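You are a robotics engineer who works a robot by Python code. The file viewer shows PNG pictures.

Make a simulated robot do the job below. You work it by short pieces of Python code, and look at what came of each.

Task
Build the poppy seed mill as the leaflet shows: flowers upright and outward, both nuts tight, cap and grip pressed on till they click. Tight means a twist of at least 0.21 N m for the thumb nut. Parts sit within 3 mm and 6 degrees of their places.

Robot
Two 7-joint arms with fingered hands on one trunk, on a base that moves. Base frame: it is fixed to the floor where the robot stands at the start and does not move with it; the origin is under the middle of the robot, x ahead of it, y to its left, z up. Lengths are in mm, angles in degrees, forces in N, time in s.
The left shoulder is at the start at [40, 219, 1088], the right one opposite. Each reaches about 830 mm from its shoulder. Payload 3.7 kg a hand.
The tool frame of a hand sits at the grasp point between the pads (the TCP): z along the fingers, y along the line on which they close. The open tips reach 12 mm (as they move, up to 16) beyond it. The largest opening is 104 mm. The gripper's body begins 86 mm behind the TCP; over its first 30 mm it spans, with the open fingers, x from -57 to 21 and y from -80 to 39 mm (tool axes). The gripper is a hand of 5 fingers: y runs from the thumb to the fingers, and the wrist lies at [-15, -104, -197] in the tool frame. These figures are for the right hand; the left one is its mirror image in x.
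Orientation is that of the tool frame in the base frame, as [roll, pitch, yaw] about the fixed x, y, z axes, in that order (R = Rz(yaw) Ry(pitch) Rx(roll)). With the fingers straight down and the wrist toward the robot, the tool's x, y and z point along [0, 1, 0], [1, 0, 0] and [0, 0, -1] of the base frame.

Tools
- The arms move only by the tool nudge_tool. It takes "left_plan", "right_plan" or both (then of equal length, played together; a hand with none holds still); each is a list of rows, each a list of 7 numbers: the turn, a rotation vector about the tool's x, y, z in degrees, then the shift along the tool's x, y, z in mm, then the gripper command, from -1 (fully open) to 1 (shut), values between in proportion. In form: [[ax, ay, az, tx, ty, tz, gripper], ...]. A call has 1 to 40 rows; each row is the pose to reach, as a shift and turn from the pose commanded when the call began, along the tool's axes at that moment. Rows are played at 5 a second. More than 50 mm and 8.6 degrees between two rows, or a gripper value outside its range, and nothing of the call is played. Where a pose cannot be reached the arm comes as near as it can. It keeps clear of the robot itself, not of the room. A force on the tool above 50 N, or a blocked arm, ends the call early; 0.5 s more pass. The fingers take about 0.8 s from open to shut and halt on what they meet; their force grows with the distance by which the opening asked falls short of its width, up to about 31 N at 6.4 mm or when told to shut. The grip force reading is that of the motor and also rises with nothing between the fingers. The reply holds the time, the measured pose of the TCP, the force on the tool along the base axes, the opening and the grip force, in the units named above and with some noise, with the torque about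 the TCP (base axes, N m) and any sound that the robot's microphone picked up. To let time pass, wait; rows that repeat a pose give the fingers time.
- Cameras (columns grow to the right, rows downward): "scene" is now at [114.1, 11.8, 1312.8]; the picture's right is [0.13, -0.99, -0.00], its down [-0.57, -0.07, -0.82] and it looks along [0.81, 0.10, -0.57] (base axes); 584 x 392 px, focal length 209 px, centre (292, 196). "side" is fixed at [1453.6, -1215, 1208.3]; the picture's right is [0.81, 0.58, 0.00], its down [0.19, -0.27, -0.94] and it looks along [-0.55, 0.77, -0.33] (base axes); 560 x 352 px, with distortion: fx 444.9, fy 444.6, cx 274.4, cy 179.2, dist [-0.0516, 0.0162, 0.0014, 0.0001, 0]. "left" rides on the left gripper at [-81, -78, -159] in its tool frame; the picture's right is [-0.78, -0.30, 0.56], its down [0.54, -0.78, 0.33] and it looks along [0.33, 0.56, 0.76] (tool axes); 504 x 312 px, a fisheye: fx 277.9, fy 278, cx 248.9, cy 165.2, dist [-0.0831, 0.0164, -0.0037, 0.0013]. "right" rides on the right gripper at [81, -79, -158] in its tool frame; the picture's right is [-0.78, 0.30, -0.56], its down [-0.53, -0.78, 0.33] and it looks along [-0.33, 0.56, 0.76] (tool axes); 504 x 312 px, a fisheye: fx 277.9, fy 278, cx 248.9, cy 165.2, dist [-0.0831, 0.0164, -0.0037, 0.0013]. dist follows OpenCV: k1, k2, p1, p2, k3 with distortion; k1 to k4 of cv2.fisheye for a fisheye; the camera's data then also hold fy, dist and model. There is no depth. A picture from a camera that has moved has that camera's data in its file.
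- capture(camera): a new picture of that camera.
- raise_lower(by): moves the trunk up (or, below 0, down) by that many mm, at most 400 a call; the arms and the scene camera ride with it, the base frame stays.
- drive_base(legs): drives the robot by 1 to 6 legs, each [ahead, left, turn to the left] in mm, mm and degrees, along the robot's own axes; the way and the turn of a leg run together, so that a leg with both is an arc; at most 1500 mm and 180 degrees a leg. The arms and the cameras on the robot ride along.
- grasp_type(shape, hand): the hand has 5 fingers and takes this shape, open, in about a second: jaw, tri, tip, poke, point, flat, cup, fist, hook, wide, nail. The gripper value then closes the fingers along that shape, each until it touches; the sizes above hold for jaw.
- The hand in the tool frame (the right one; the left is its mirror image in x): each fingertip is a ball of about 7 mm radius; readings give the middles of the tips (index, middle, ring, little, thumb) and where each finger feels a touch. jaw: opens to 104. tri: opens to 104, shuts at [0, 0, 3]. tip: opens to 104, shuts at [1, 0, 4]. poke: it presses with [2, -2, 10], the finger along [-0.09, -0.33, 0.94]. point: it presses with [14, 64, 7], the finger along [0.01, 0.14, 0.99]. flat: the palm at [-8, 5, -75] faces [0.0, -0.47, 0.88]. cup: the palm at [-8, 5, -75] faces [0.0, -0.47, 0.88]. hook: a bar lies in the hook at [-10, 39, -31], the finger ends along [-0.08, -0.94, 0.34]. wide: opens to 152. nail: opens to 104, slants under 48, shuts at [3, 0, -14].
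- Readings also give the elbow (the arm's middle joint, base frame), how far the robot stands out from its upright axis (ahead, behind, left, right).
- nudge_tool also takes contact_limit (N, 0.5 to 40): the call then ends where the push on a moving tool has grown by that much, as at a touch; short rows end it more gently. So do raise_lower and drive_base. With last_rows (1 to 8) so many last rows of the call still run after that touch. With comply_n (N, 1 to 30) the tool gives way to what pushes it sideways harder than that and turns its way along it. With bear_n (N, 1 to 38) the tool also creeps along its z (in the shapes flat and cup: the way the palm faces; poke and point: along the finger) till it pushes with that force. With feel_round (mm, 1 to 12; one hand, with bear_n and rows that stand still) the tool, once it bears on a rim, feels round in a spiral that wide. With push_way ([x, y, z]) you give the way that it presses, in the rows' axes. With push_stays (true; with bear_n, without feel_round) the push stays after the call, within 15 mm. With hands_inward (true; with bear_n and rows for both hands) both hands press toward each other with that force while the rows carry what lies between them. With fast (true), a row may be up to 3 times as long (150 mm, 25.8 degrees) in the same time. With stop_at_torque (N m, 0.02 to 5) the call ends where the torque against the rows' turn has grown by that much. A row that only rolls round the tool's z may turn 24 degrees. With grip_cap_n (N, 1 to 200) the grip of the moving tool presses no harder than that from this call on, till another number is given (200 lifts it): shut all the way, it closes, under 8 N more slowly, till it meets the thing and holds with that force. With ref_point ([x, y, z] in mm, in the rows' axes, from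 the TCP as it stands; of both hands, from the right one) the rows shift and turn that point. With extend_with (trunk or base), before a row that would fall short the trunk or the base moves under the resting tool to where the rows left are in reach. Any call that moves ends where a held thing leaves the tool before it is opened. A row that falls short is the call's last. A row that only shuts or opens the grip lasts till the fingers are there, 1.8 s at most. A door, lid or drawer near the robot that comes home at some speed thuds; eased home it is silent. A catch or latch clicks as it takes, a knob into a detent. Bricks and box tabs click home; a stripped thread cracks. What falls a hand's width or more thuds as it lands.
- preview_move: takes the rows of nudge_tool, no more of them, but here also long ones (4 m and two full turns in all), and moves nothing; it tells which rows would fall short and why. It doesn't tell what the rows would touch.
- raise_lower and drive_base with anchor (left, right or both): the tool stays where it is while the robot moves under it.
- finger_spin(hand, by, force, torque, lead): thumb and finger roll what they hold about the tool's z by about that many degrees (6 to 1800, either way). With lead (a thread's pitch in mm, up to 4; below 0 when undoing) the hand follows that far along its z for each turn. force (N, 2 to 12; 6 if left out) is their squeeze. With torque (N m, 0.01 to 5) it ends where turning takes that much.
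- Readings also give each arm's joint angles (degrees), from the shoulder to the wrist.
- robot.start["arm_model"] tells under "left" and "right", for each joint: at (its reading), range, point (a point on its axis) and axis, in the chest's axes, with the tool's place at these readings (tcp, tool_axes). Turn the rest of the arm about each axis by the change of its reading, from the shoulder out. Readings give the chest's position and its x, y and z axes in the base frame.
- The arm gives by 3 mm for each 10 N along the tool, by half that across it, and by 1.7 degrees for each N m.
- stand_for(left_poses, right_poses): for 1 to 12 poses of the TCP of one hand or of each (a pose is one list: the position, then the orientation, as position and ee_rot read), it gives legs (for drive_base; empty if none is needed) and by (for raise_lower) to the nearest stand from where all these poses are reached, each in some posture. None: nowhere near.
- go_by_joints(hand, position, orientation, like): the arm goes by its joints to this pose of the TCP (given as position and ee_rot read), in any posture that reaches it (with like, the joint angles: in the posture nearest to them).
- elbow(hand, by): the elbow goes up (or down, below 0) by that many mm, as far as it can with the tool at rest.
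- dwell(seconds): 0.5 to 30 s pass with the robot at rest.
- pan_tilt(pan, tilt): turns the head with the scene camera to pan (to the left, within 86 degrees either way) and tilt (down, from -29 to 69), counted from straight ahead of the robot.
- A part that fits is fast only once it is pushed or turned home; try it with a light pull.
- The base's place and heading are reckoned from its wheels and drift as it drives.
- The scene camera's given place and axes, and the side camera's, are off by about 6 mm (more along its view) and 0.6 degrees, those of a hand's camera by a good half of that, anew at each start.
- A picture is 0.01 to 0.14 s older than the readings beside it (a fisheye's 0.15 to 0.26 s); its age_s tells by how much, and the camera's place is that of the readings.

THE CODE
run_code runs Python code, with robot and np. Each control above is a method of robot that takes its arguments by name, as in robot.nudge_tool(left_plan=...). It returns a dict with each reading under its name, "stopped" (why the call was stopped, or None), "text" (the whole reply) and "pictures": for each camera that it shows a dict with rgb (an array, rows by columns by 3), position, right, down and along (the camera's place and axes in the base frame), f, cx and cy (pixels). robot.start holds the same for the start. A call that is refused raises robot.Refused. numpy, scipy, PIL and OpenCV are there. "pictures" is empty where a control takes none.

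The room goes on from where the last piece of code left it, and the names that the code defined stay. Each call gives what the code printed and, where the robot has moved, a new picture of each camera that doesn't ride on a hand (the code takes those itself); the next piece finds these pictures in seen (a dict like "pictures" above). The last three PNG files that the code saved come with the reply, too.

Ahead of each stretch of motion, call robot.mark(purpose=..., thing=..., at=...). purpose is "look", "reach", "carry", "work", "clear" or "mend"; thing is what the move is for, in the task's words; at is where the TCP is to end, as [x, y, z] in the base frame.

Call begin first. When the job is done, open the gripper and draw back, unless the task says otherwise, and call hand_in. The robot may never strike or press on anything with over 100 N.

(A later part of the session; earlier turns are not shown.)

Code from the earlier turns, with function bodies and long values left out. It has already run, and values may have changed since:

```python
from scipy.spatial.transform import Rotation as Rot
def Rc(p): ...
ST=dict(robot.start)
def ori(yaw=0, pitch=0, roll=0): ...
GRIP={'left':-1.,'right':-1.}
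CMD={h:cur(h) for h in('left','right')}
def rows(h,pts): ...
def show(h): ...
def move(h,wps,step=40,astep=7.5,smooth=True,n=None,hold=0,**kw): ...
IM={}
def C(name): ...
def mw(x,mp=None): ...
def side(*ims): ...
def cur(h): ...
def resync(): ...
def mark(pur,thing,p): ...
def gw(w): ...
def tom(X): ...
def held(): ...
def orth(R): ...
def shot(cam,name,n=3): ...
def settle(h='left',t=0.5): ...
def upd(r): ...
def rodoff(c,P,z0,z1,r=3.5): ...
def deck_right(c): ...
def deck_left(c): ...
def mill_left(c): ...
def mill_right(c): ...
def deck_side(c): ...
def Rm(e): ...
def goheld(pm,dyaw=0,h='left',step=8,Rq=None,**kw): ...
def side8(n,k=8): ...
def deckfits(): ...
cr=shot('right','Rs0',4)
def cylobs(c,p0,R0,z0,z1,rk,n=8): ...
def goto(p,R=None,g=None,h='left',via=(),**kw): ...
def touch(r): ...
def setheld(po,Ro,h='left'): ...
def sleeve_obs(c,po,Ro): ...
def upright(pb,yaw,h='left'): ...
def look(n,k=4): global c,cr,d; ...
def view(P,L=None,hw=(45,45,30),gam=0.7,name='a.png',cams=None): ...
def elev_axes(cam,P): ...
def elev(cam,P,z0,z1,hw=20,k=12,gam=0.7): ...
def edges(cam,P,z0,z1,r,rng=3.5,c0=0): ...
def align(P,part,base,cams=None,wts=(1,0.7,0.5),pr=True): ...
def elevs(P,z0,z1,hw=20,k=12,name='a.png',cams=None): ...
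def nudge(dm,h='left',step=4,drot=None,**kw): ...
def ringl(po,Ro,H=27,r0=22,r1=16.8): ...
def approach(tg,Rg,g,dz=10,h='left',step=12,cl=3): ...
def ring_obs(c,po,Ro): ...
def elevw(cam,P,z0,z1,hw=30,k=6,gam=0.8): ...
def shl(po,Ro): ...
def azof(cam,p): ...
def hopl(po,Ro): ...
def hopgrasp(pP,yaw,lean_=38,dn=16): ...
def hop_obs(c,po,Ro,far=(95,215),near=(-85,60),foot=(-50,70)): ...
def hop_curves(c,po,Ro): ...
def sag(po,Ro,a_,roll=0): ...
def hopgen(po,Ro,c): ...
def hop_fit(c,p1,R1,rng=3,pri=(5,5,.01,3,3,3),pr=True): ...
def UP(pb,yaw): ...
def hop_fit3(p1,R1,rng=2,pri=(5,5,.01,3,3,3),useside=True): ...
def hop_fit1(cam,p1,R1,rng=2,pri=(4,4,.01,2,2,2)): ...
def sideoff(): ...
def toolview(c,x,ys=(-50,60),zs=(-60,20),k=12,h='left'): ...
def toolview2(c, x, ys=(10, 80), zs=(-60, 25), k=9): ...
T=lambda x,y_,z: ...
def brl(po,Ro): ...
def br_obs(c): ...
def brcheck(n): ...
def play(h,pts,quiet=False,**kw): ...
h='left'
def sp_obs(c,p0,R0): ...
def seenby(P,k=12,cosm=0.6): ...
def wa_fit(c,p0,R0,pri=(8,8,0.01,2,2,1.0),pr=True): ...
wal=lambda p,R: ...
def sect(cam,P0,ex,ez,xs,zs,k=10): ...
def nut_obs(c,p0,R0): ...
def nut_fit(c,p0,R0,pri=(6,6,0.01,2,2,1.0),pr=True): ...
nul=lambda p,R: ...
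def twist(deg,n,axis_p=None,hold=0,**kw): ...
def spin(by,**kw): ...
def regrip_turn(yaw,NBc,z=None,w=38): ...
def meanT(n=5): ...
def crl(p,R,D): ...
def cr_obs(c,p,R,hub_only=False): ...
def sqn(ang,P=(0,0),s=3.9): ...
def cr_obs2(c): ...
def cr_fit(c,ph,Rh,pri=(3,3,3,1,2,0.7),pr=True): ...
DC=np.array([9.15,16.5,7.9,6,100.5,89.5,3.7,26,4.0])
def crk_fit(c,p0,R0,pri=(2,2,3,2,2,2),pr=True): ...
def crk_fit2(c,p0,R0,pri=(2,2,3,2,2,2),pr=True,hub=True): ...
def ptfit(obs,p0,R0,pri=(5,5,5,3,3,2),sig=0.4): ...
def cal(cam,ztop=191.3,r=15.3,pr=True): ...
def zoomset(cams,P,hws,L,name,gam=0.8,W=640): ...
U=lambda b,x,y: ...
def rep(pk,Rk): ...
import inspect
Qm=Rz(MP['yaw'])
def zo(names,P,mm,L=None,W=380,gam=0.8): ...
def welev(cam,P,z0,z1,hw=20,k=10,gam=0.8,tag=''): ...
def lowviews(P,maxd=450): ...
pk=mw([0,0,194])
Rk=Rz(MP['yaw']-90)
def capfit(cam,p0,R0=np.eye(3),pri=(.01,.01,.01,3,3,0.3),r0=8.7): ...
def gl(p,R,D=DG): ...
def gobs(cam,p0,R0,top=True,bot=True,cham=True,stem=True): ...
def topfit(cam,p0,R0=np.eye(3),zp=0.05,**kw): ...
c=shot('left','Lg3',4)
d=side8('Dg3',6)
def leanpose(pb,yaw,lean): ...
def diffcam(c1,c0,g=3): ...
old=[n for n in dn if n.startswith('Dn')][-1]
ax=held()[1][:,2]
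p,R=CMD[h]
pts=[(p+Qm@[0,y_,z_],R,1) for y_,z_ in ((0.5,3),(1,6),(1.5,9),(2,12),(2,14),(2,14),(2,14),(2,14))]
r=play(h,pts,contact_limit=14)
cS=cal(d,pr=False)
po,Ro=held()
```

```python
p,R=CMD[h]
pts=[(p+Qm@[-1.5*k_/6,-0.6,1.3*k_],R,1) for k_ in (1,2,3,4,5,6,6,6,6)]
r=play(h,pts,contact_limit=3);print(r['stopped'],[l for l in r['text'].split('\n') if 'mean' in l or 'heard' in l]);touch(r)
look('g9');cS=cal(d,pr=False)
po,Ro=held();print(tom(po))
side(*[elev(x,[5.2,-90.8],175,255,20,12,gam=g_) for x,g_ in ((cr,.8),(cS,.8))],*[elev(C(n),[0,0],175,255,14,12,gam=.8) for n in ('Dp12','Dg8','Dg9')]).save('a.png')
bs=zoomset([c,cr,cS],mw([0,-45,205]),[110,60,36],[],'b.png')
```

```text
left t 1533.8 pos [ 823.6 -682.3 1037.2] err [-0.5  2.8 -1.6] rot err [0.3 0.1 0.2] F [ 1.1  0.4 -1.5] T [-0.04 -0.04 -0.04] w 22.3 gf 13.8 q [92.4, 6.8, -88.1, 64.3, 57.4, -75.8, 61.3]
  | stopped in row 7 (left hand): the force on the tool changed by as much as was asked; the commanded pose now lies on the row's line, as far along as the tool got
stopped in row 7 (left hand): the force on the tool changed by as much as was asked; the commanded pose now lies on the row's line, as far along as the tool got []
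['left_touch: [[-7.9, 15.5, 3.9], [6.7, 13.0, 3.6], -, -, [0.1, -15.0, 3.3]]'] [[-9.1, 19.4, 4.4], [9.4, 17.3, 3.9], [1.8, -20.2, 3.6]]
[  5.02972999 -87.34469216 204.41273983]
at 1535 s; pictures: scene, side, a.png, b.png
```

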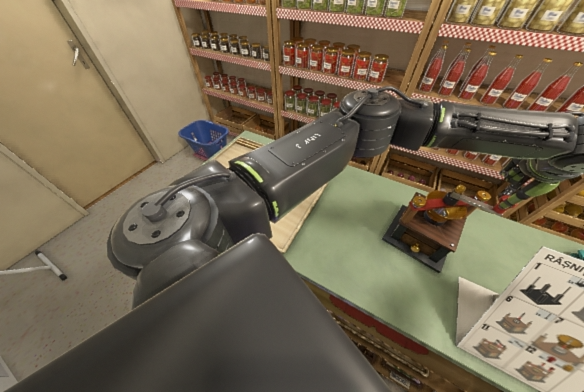

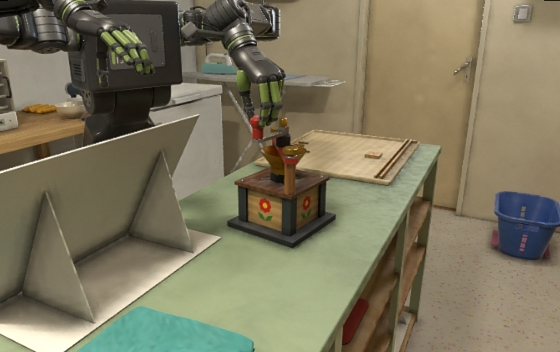

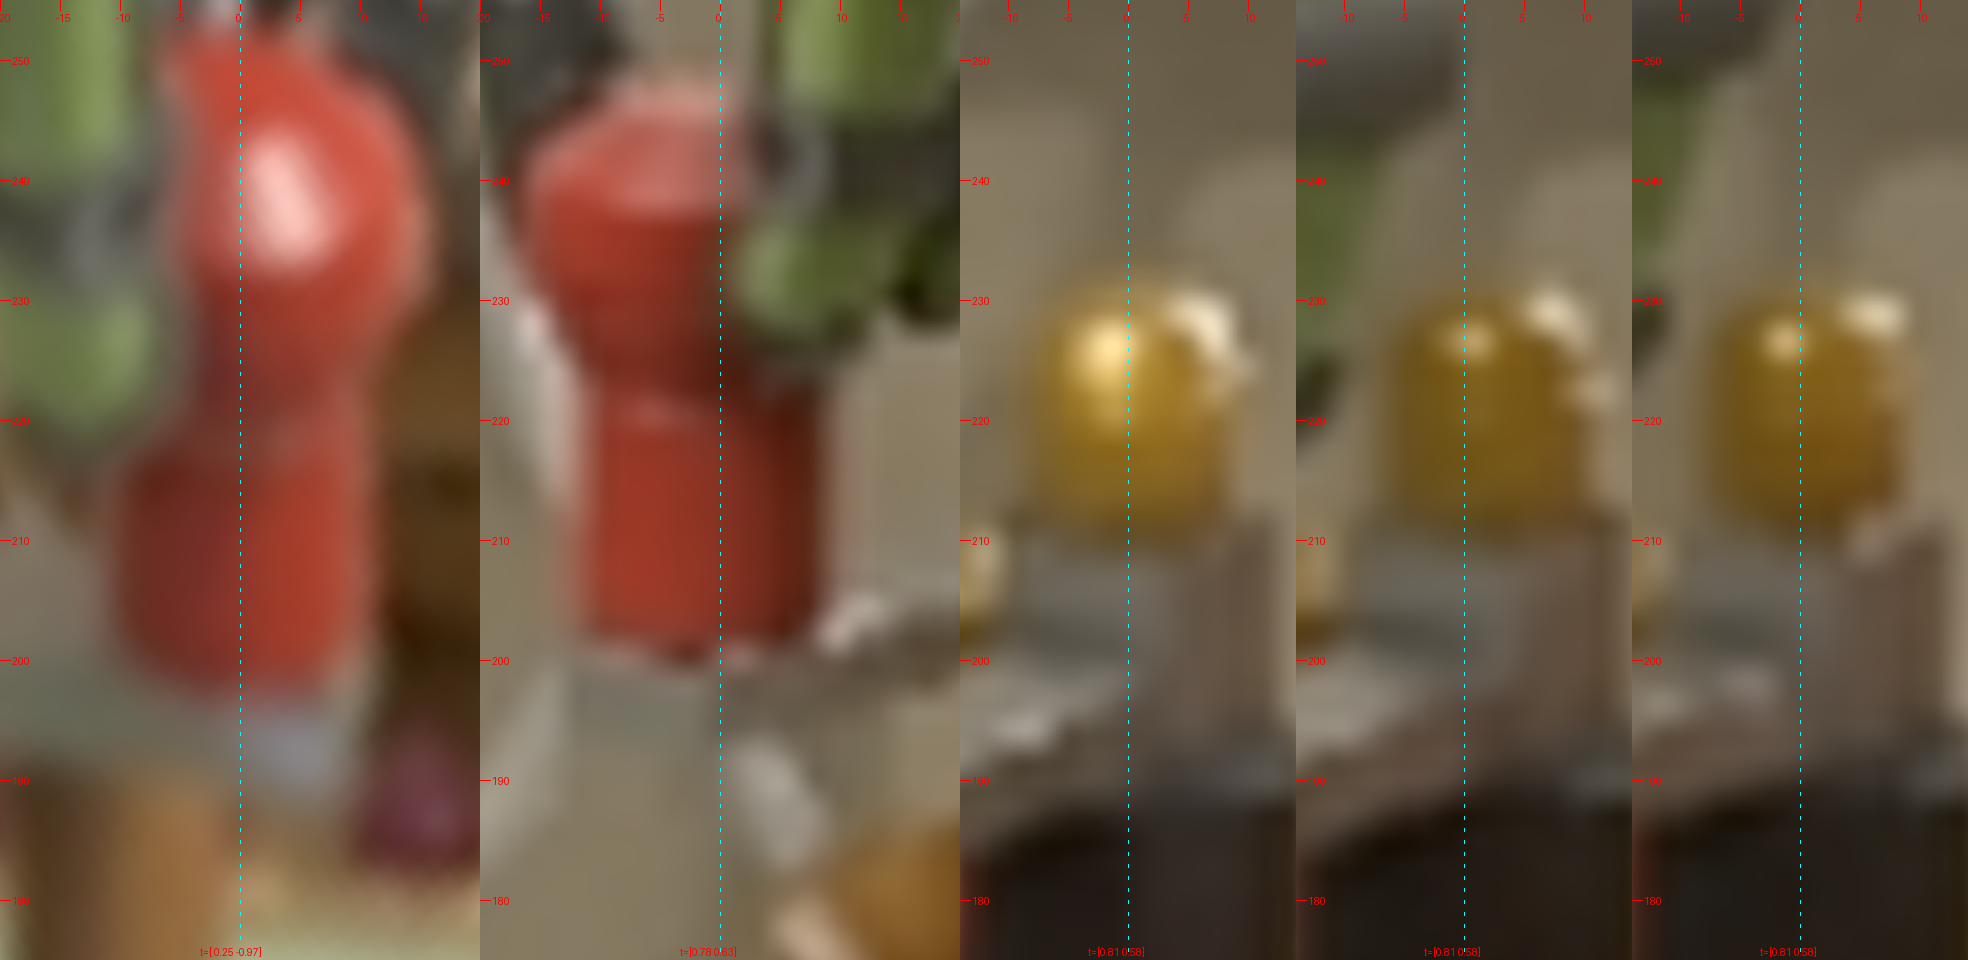

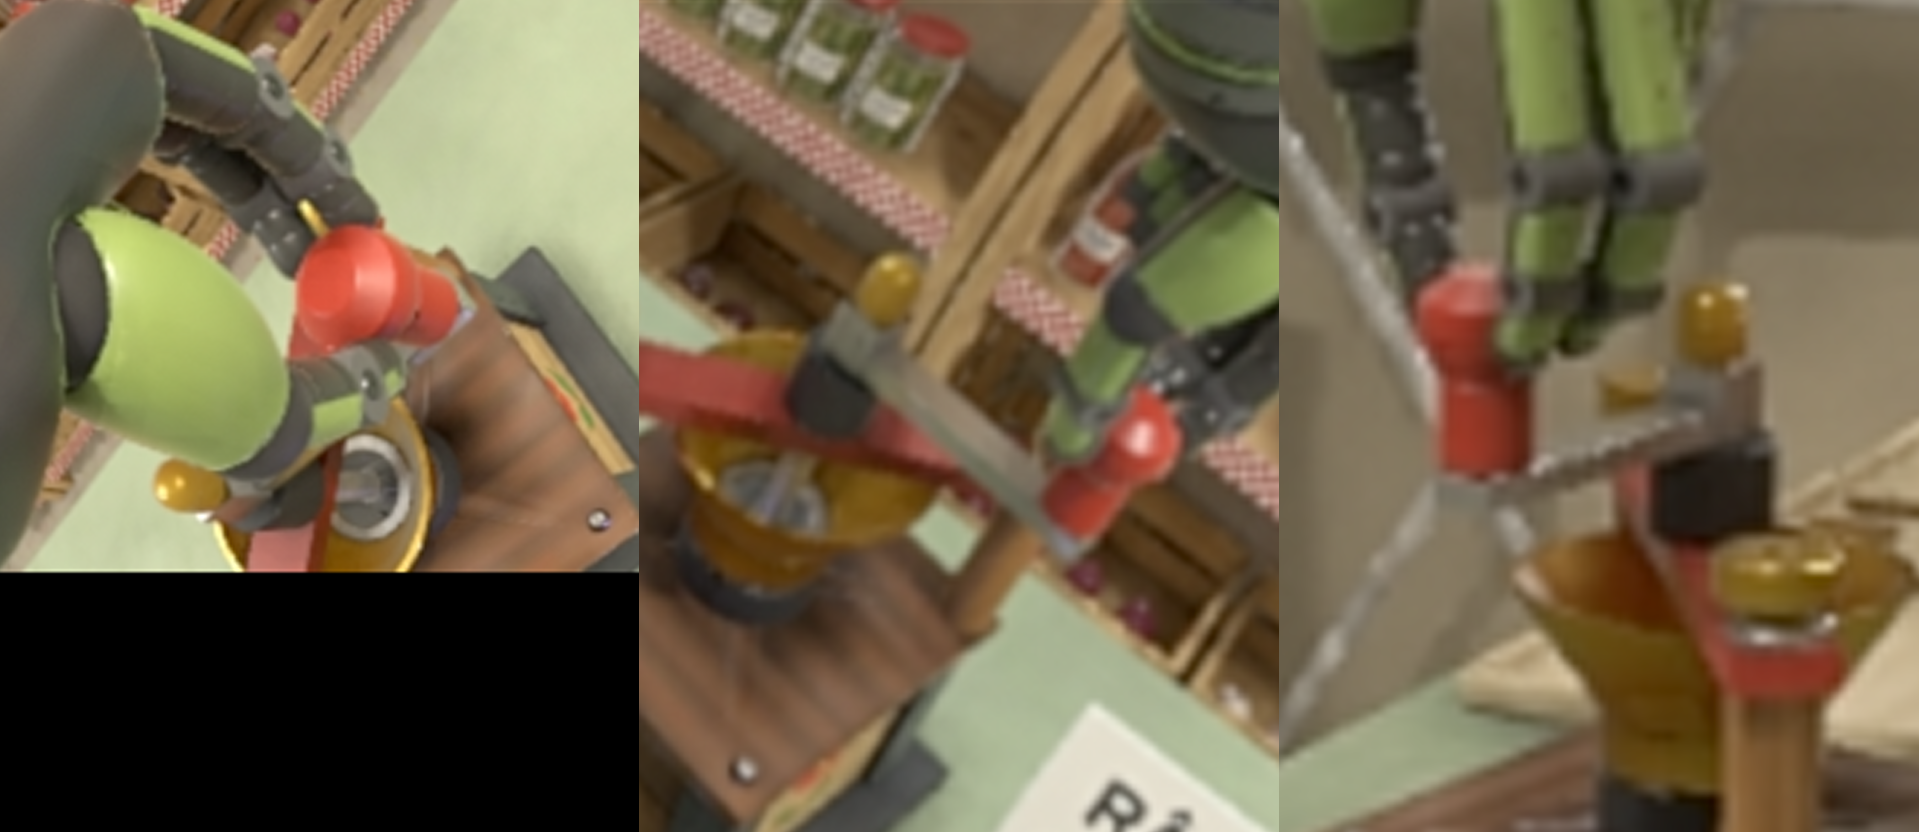

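```python
r=settle(h,1.0);print([l for l in r['text'].split('\n') if 'force' in l or 'heard' in l]);show(h)
```

```text
['left_wrist_force: [-0.3, 0.7, -1.5]', 'left_mean force: [-0.05, 0.67, -1.41]', 'left_gripper_force: 13.9', 'right_wrist_force: [1.5, -0.2, -0.3]', 'right_mean force: [0.04, -0.08, 0.21]', 'right_gripper_force: 0.0']
left t 1538.0 pos [ 823.5 -682.1 1037.1] err [-0.6  3.  -1.7] rot err [0.3 0.2 0.2] F [-0.2  0.7 -1.5] T [-0.04 -0.02 -0.02] w 22.3 gf 13.9 q [92.4, 6.8, -88.1, 64.3, 57.4, -75.8, 61.3]
at 1538 s; pictures: scene, side
```

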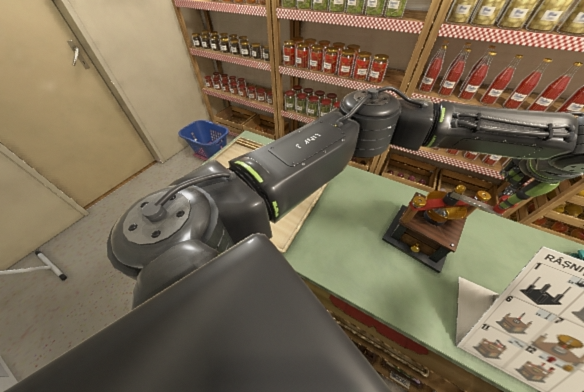

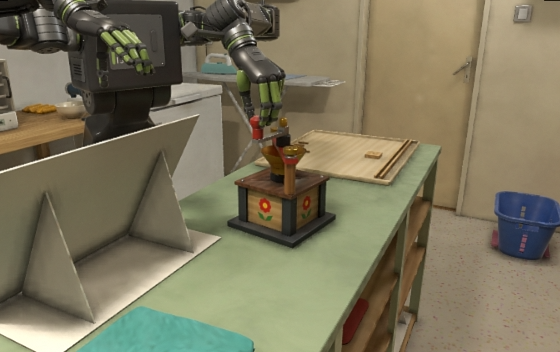

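```python
p,R=CMD[h]
pts=[(p+Qm@[-1.0*k_/4,0,1.1*k_],R,1) for k_ in (1,2,3,4,4,4,4,4,4)]
r=play(h,pts,contact_limit=5);print(r['stopped'],[l for l in r['text'].split('\n') if 'mean' in l or 'heard' in l]);touch(r)
look('g10');cS=cal(d,pr=False)
po,Ro=held();print(tom(po))
side(*[elev(x,[5.2,-90.8],175,255,20,12,gam=g_) for x,g_ in ((cr,.8),(cS,.8))],*[elev(C(n),[0,0],175,255,14,12,gam=.8) for n in ('Dp12','Dg9','Dg10')]).save('a.png')
bs=zoomset([c,cr,cS],mw([0,-45,205]),[110,60,36],[],'b.png')
```

```text
left t 1542.1 pos [ 821.7 -681.5 1041.4] err [-1.4  3.4 -1.8] rot err [0.3 0.1 0.2] F [ 0.7  2.1 -4. ] T [-0.05  0.01 -0.02] w 22.0 gf 14.1 q [92.7, 6.9, -87.8, 64.8, 57.6, -76.3, 61.4]
None ['left_mean force: [0.53, 1.48, -3.89]', 'right_mean force: [-0.2, 0.02, 0.25]']
['left_touch: [[-8.5, 15.0, 3.9], [7.4, 13.2, 3.2], -, -, [-0.7, -14.8, 3.7]]'] [[-8.1, 19.5, 3.8], [9.4, 17.3, 3.9], [-0.1, -19.8, 3.0]]
[  3.20424038 -87.05157086 208.69255201]
at 1543 s; pictures: scene, side, a.png, b.png
```

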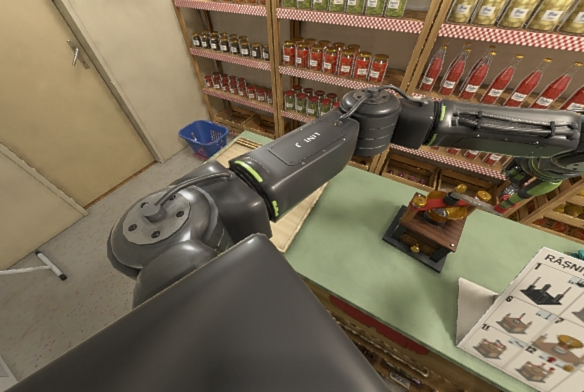

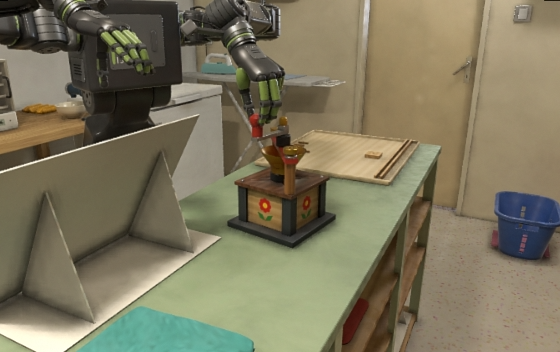

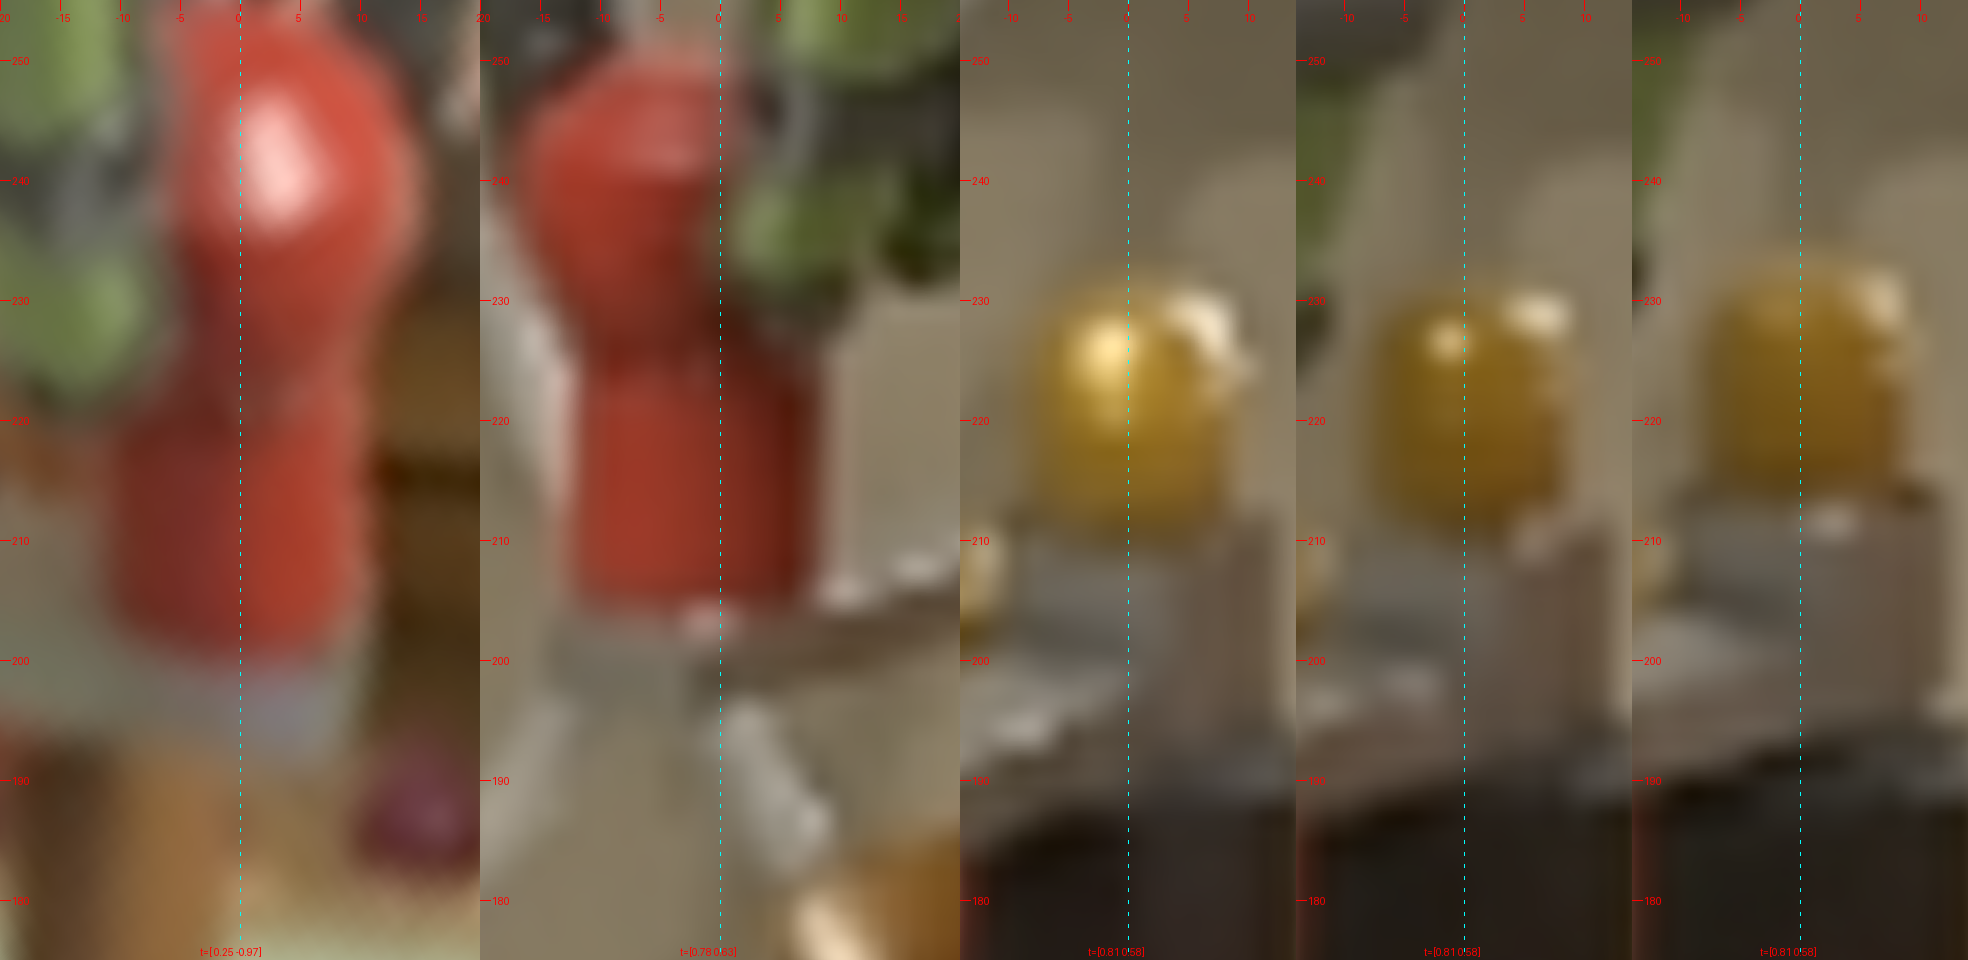

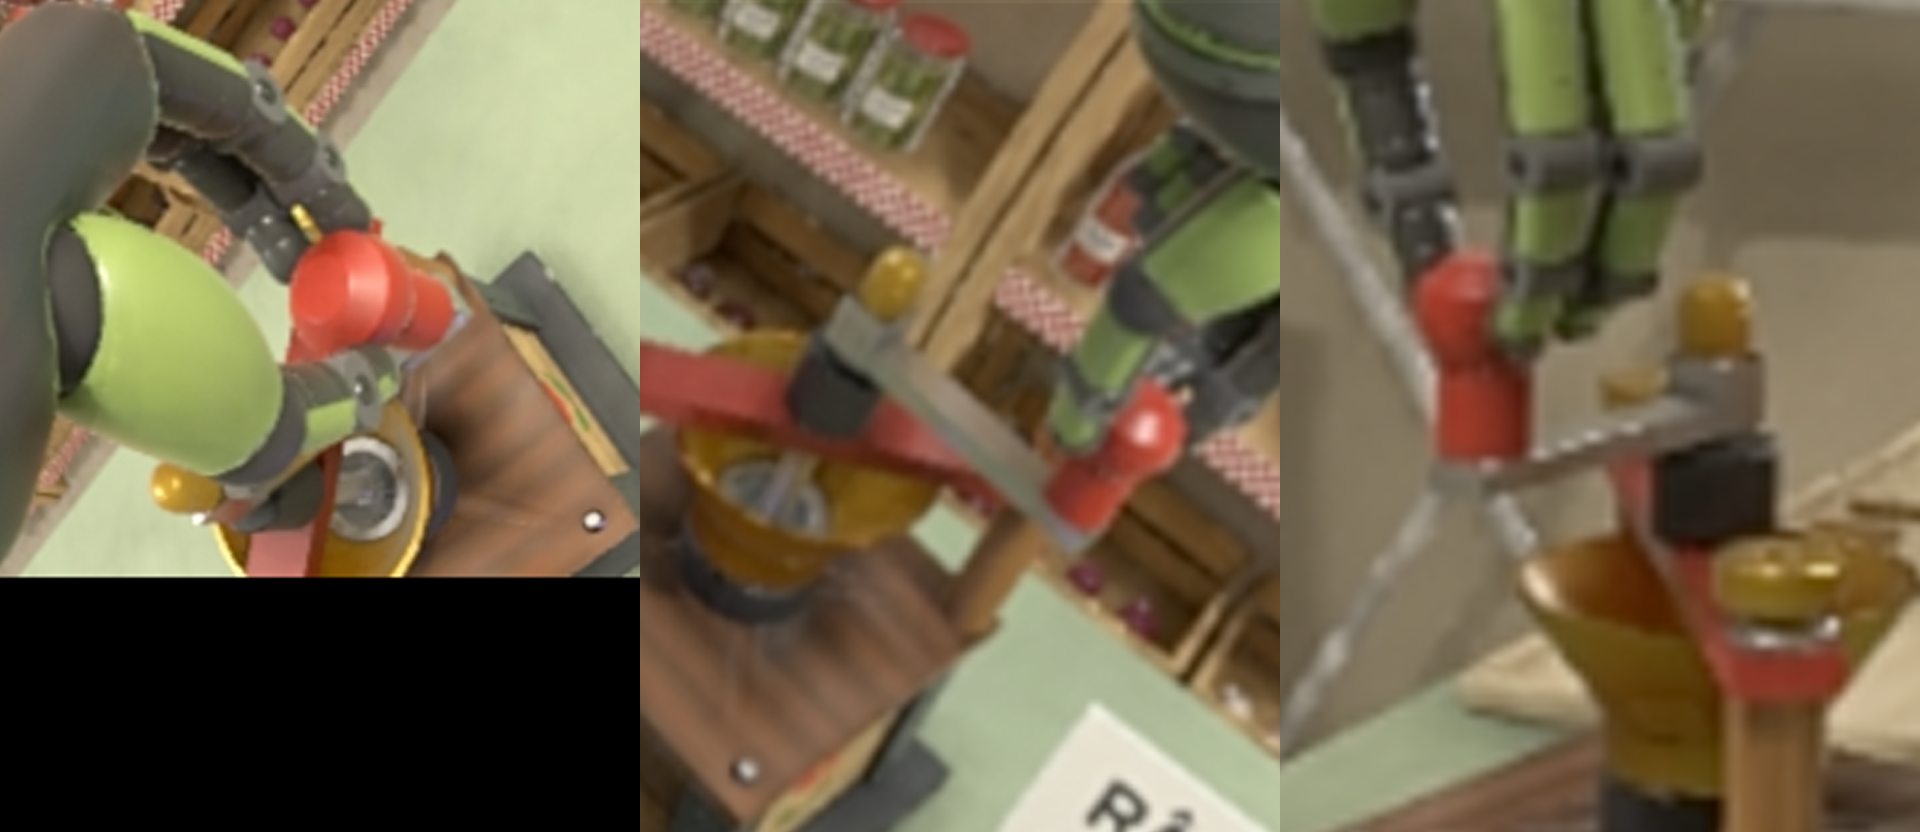

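```python
p,R=CMD[h]
pts=[(p+Qm@[-2.5*k_/5,-1.5*k_/5,-10.0*k_/5],R,1) for k_ in (1,2,3,4,5,5,5,5)]
r=play(h,pts,contact_limit=7);print(r['stopped'],[l for l in r['text'].split('\n') if 'mean' in l or 'heard' in l]);touch(r)
po,Ro=held();print(tom(po))
look('g11');cS=cal(d,pr=False)
side(*[elev(x,[0,-90],175,255,20,12,gam=g_) for x,g_ in ((cr,.8),(cS,.8))],*[elev(C(n),[0,0],175,255,14,12,gam=.8) for n in ('Dp12','Dg10','Dg11')]).save('a.png')
bs=zoomset([c,cr,cS],mw([0,-45,205]),[110,60,36],crl(pk,Rk,DC),'b.png')
```

```text
left t 1547.1 pos [ 820.2 -684.2 1031.2] err [-0.2  1.7 -2. ] rot err [ 0.4  0.1 -0. ] F [ 0.3  0.8 -0.2] T [ 0.04 -0.04 -0.02] w 22.0 gf 13.8 q [91.9, 6.6, -88.1, 64.8, 56.8, -75.9, 62.0]
None ['left_mean force: [0.57, 0.9, -0.73]', 'right_mean force: [0.01, -0.14, 0.39]']
['left_touch: [[-7.2, 15.3, 4.0], [7.0, 13.5, 4.4], -, -, [-1.0, -14.4, 3.8]]'] [[-8.1, 19.5, 3.8], [9.4, 17.3, 3.9], [-0.1, -19.8, 3.0]]
[  2.19068022 -89.93199198 198.50947433]
at 1548 s; pictures: scene, side, a.png, b.png
```

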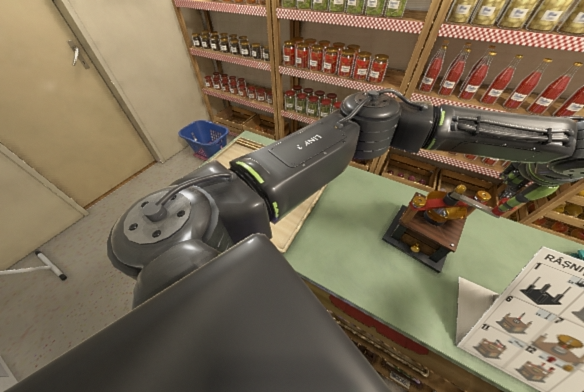

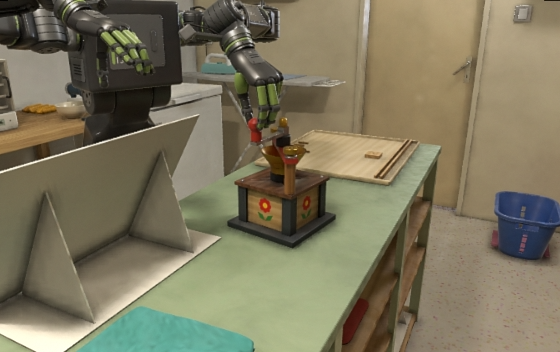

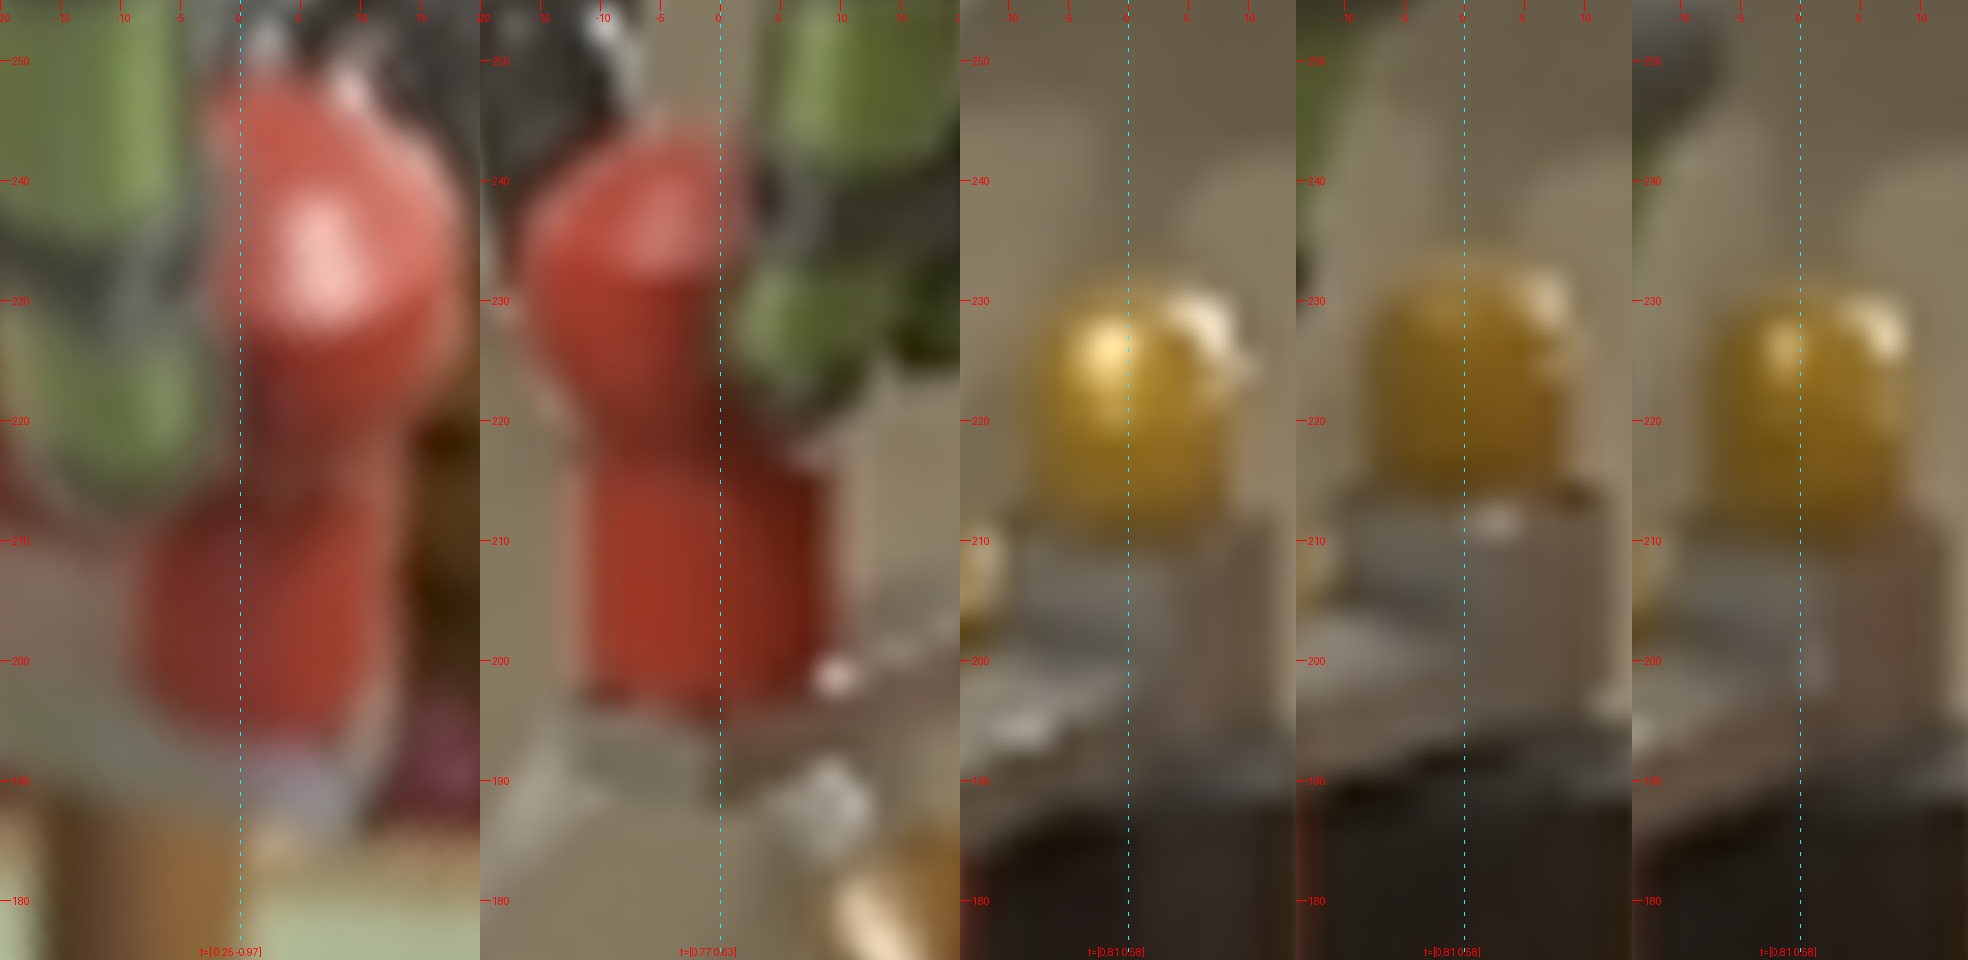

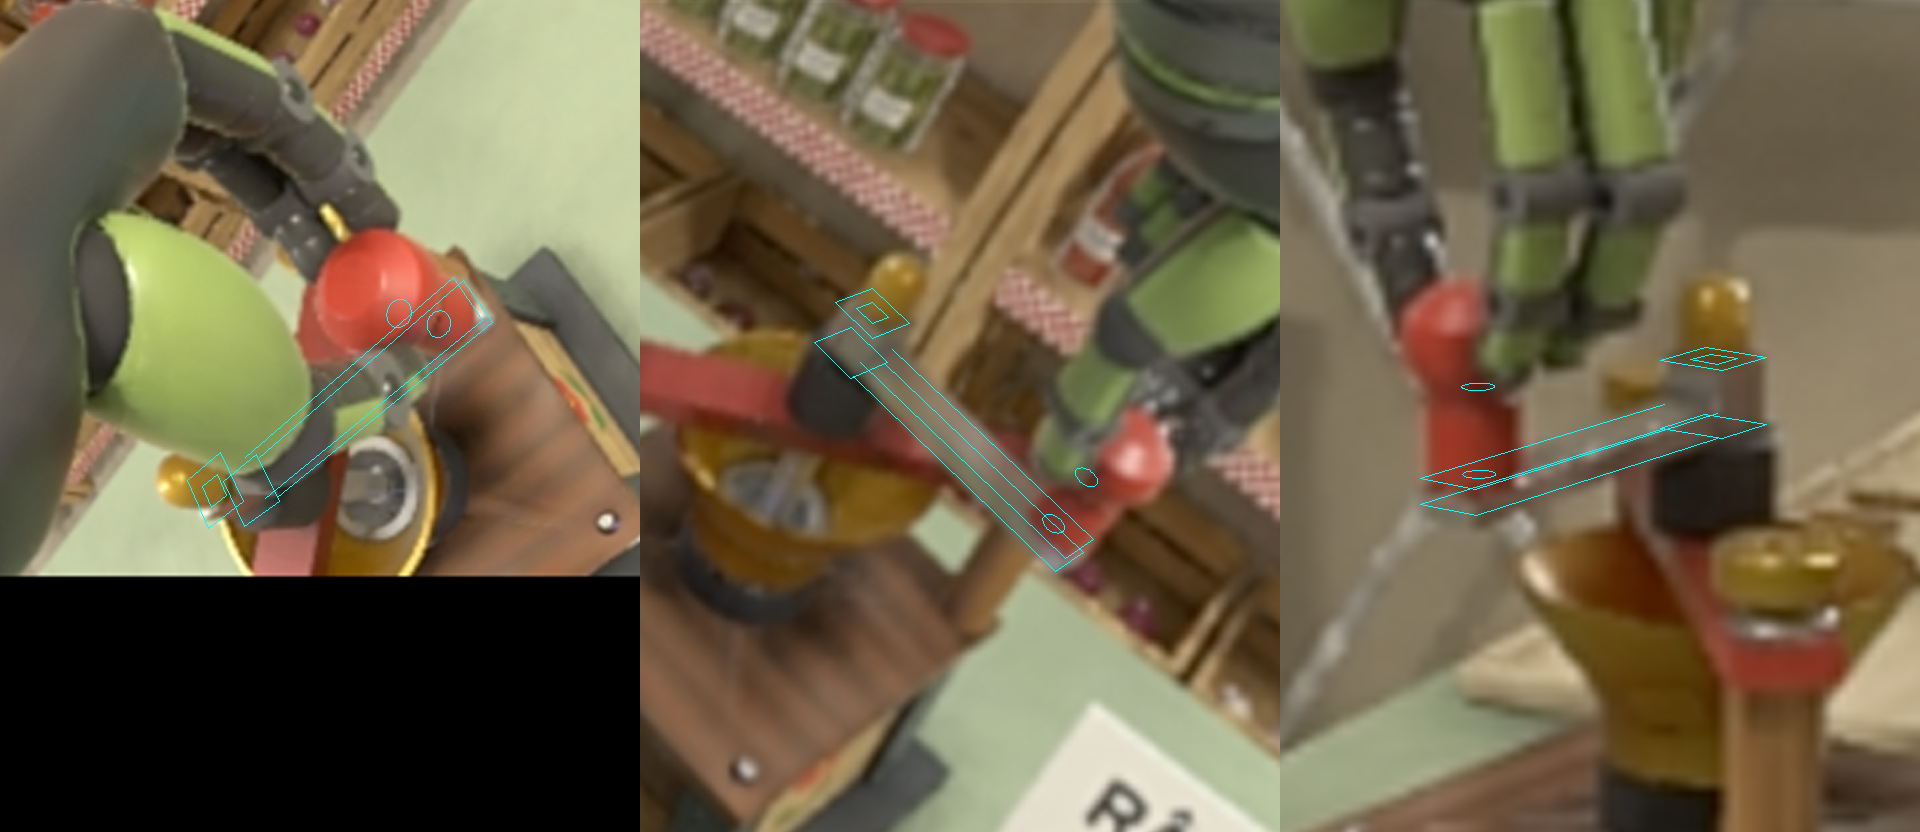

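```python
p,R=CMD[h];pm_=cur(h)[0];mark('clear','grip',pm_+[0,0,32])
r=play(h,[(p+[0,0,-0.7],R,gw(38)),(p+[0,0,-0.5],R,gw(48))],quiet=True);touch(r)
r=move(h,[(p+[0,0,32],R,gw(48))],step=11,contact_limit=3);print(r['stopped'])
CT=np.array([835.3,-595.6,1021.]);mark('mend','cap',CT)
r=goto(CT+[0,0,22],ori(18),gw(38),via=[(np.array([832,-622,1062.]),ori(8),gw(42))],step=22,astep=8,hold=1);settle(h,0.5);show(h)
look('p13');cS=cal(d,pr=False)
elevs([0,0],180,270,30,9,'a.png',cams=(c,cr,cS))
bs=zoomset([c,cr,cS],mw([0,-45,205]),[110,60,36],crl(pk,Rk,DC),'b.png');print(ST['left_fingertips'])
```

```text
[] [[-9.1, 31.5, 3.5], [8.7, 30.3, 4.1], [0.3, -32.7, 3.3]]
left t 1551.8 pos [ 818.4 -683.5 1063.8] err [-2.   2.4 -1.4] rot err [0.3 0.1 0.2] F [0.  0.3 0.5] T [ 0.    0.   -0.01] w 47.6 gf 0.1 q [94.4, 6.4, -86.1, 64.2, 58.5, -78.5, 60.2]
None
Traceback (most recent call last):
  File "code7", line 67, in move
    return play(h,pts,**kw)
  File "code228", line 4, in play
    r=upd(robot.nudge_tool(**{h+'_plan':rows(h,ch)},**kw));sense(h)
                                                           ~~~~~^^^
  File "code37", line 11, in sense
    c=robot.capture(camera=h)['pictures'][h];p,R=tcp_from(h,c)
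                                                 ~~~~~~~~^^^^^
  File "code37", line 9, in tcp_from
    R=orth(Rc(c))@CT[h][1].T;return np.array(c['position'])-R@CT[h][0],R
                  ~~^^^
IndexError: only integers, slices (`:`), ellipsis (`...`), numpy.newaxis (`None`) and integer or boolean arrays are valid indices
at 1554 s; pictures: scene, side
```

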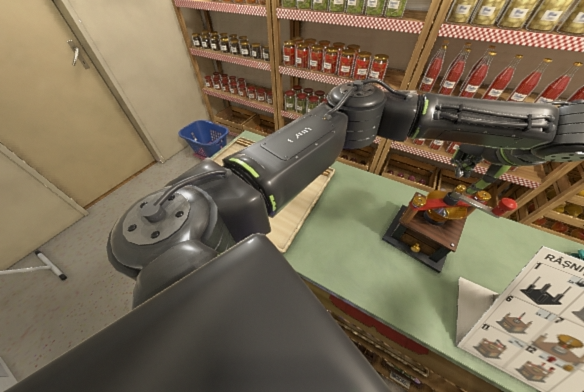

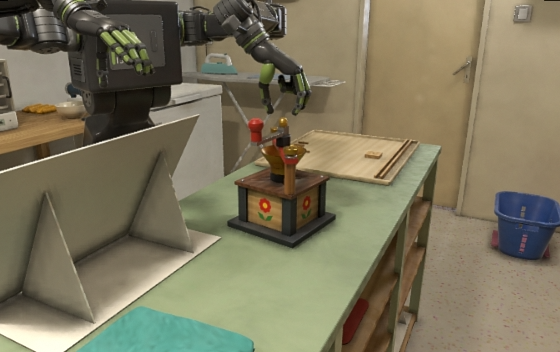

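```python
CAPT=np.array([835.3,-595.6,1021.])
import linecache,re
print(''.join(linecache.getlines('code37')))
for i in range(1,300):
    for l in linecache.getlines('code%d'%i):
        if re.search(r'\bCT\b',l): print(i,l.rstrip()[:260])
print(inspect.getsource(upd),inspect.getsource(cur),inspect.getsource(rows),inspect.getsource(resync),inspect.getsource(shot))
```

```text
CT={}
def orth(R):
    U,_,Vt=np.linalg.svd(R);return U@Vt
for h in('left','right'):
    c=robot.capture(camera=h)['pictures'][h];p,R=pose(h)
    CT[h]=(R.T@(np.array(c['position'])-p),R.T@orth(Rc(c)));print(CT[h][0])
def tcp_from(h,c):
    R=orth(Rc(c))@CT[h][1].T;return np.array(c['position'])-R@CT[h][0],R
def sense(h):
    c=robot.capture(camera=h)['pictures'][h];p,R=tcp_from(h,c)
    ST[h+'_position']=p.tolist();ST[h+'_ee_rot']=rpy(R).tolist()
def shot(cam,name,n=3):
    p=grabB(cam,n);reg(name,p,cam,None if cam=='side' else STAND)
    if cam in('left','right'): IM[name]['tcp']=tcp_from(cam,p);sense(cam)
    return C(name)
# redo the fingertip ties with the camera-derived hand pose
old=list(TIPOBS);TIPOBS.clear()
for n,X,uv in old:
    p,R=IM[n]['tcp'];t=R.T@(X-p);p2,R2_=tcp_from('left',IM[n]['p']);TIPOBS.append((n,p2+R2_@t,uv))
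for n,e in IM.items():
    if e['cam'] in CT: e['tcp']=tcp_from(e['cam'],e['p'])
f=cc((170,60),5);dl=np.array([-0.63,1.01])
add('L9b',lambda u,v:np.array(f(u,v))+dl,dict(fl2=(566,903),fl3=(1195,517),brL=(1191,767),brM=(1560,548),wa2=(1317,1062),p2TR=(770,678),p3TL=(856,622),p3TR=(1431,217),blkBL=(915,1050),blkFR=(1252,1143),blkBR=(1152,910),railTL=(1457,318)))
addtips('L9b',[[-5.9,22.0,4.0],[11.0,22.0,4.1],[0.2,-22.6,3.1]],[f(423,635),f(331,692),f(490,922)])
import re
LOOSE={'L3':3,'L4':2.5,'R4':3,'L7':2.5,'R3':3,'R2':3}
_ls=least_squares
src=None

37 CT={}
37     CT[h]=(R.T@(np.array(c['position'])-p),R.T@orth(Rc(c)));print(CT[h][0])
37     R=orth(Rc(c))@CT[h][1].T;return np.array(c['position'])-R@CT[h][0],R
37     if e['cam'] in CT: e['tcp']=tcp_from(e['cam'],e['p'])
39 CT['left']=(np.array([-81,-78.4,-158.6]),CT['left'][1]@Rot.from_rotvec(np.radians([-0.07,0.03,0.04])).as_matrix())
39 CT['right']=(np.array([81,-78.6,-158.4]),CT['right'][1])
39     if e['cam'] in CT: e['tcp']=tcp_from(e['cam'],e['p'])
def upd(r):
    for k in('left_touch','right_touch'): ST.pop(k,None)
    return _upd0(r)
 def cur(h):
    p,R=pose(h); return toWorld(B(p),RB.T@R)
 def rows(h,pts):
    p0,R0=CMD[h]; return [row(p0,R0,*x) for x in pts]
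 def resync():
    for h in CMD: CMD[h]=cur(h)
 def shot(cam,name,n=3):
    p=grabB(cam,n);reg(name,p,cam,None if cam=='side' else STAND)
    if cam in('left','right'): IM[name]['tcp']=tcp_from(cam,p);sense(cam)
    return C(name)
at 1554 s; pictures: none, as the robot has not moved
```

```python
CT={}
for hh_,n in (('left','Lg11'),('right','Rg11')):
    e=IM[n];p_,R_=e['tcp'];CT[hh_]=(R_.T@(np.array(e['p']['position'])-p_),R_.T@orth(Rc(e['p'])));print(CT[hh_][0])
# the command that was played before the error
p0_=np.array([818.4,-683.5,1063.8]);pc0,Rc0=CMD[h];R0_=Rot.from_rotvec(np.radians([0.3,0.1,0.2])).as_matrix()@Rc0
CMD[h]=(pc0+(CAPT+[0,0,22]-p0_),ori(18)@R0_.T@Rc0);GRIP[h]=gw(38)
settle(h,0.5);show(h)
look('p13');cS=cal(d,pr=False)
elevs([0,0],180,270,30,9,'a.png',cams=(c,cr,cS))
bs=zoomset([c,cr,cS],mw([0,-45,205]),[110,60,36],crl(pk,Rk,DC),'b.png');print(ST['left_fingertips'])
```

```text
[ -81.   -78.4 -158.6]
[  81.   -78.6 -158.4]
left t 1556.3 pos [ 836.5 -594.5 1043.7] err [-0.8  3.5 -0.7] rot err [ 0.2 -0.  -0.1] F [ 0.1 -0.2  0.5] T [-0.   -0.01  0.01] w 38.9 gf 0.1 q [93.2, 11.5, -88.0, 69.9, 54.7, -98.3, 95.3]
[[-8.4, 25.8, 4.1], [8.8, 26.0, 3.7], [26.0, -6.8, -54.5], [36.0, -8.2, -61.2], [-0.2, -27.6, 3.1]]
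at 1558 s; pictures: scene, side, a.png, b.png
```

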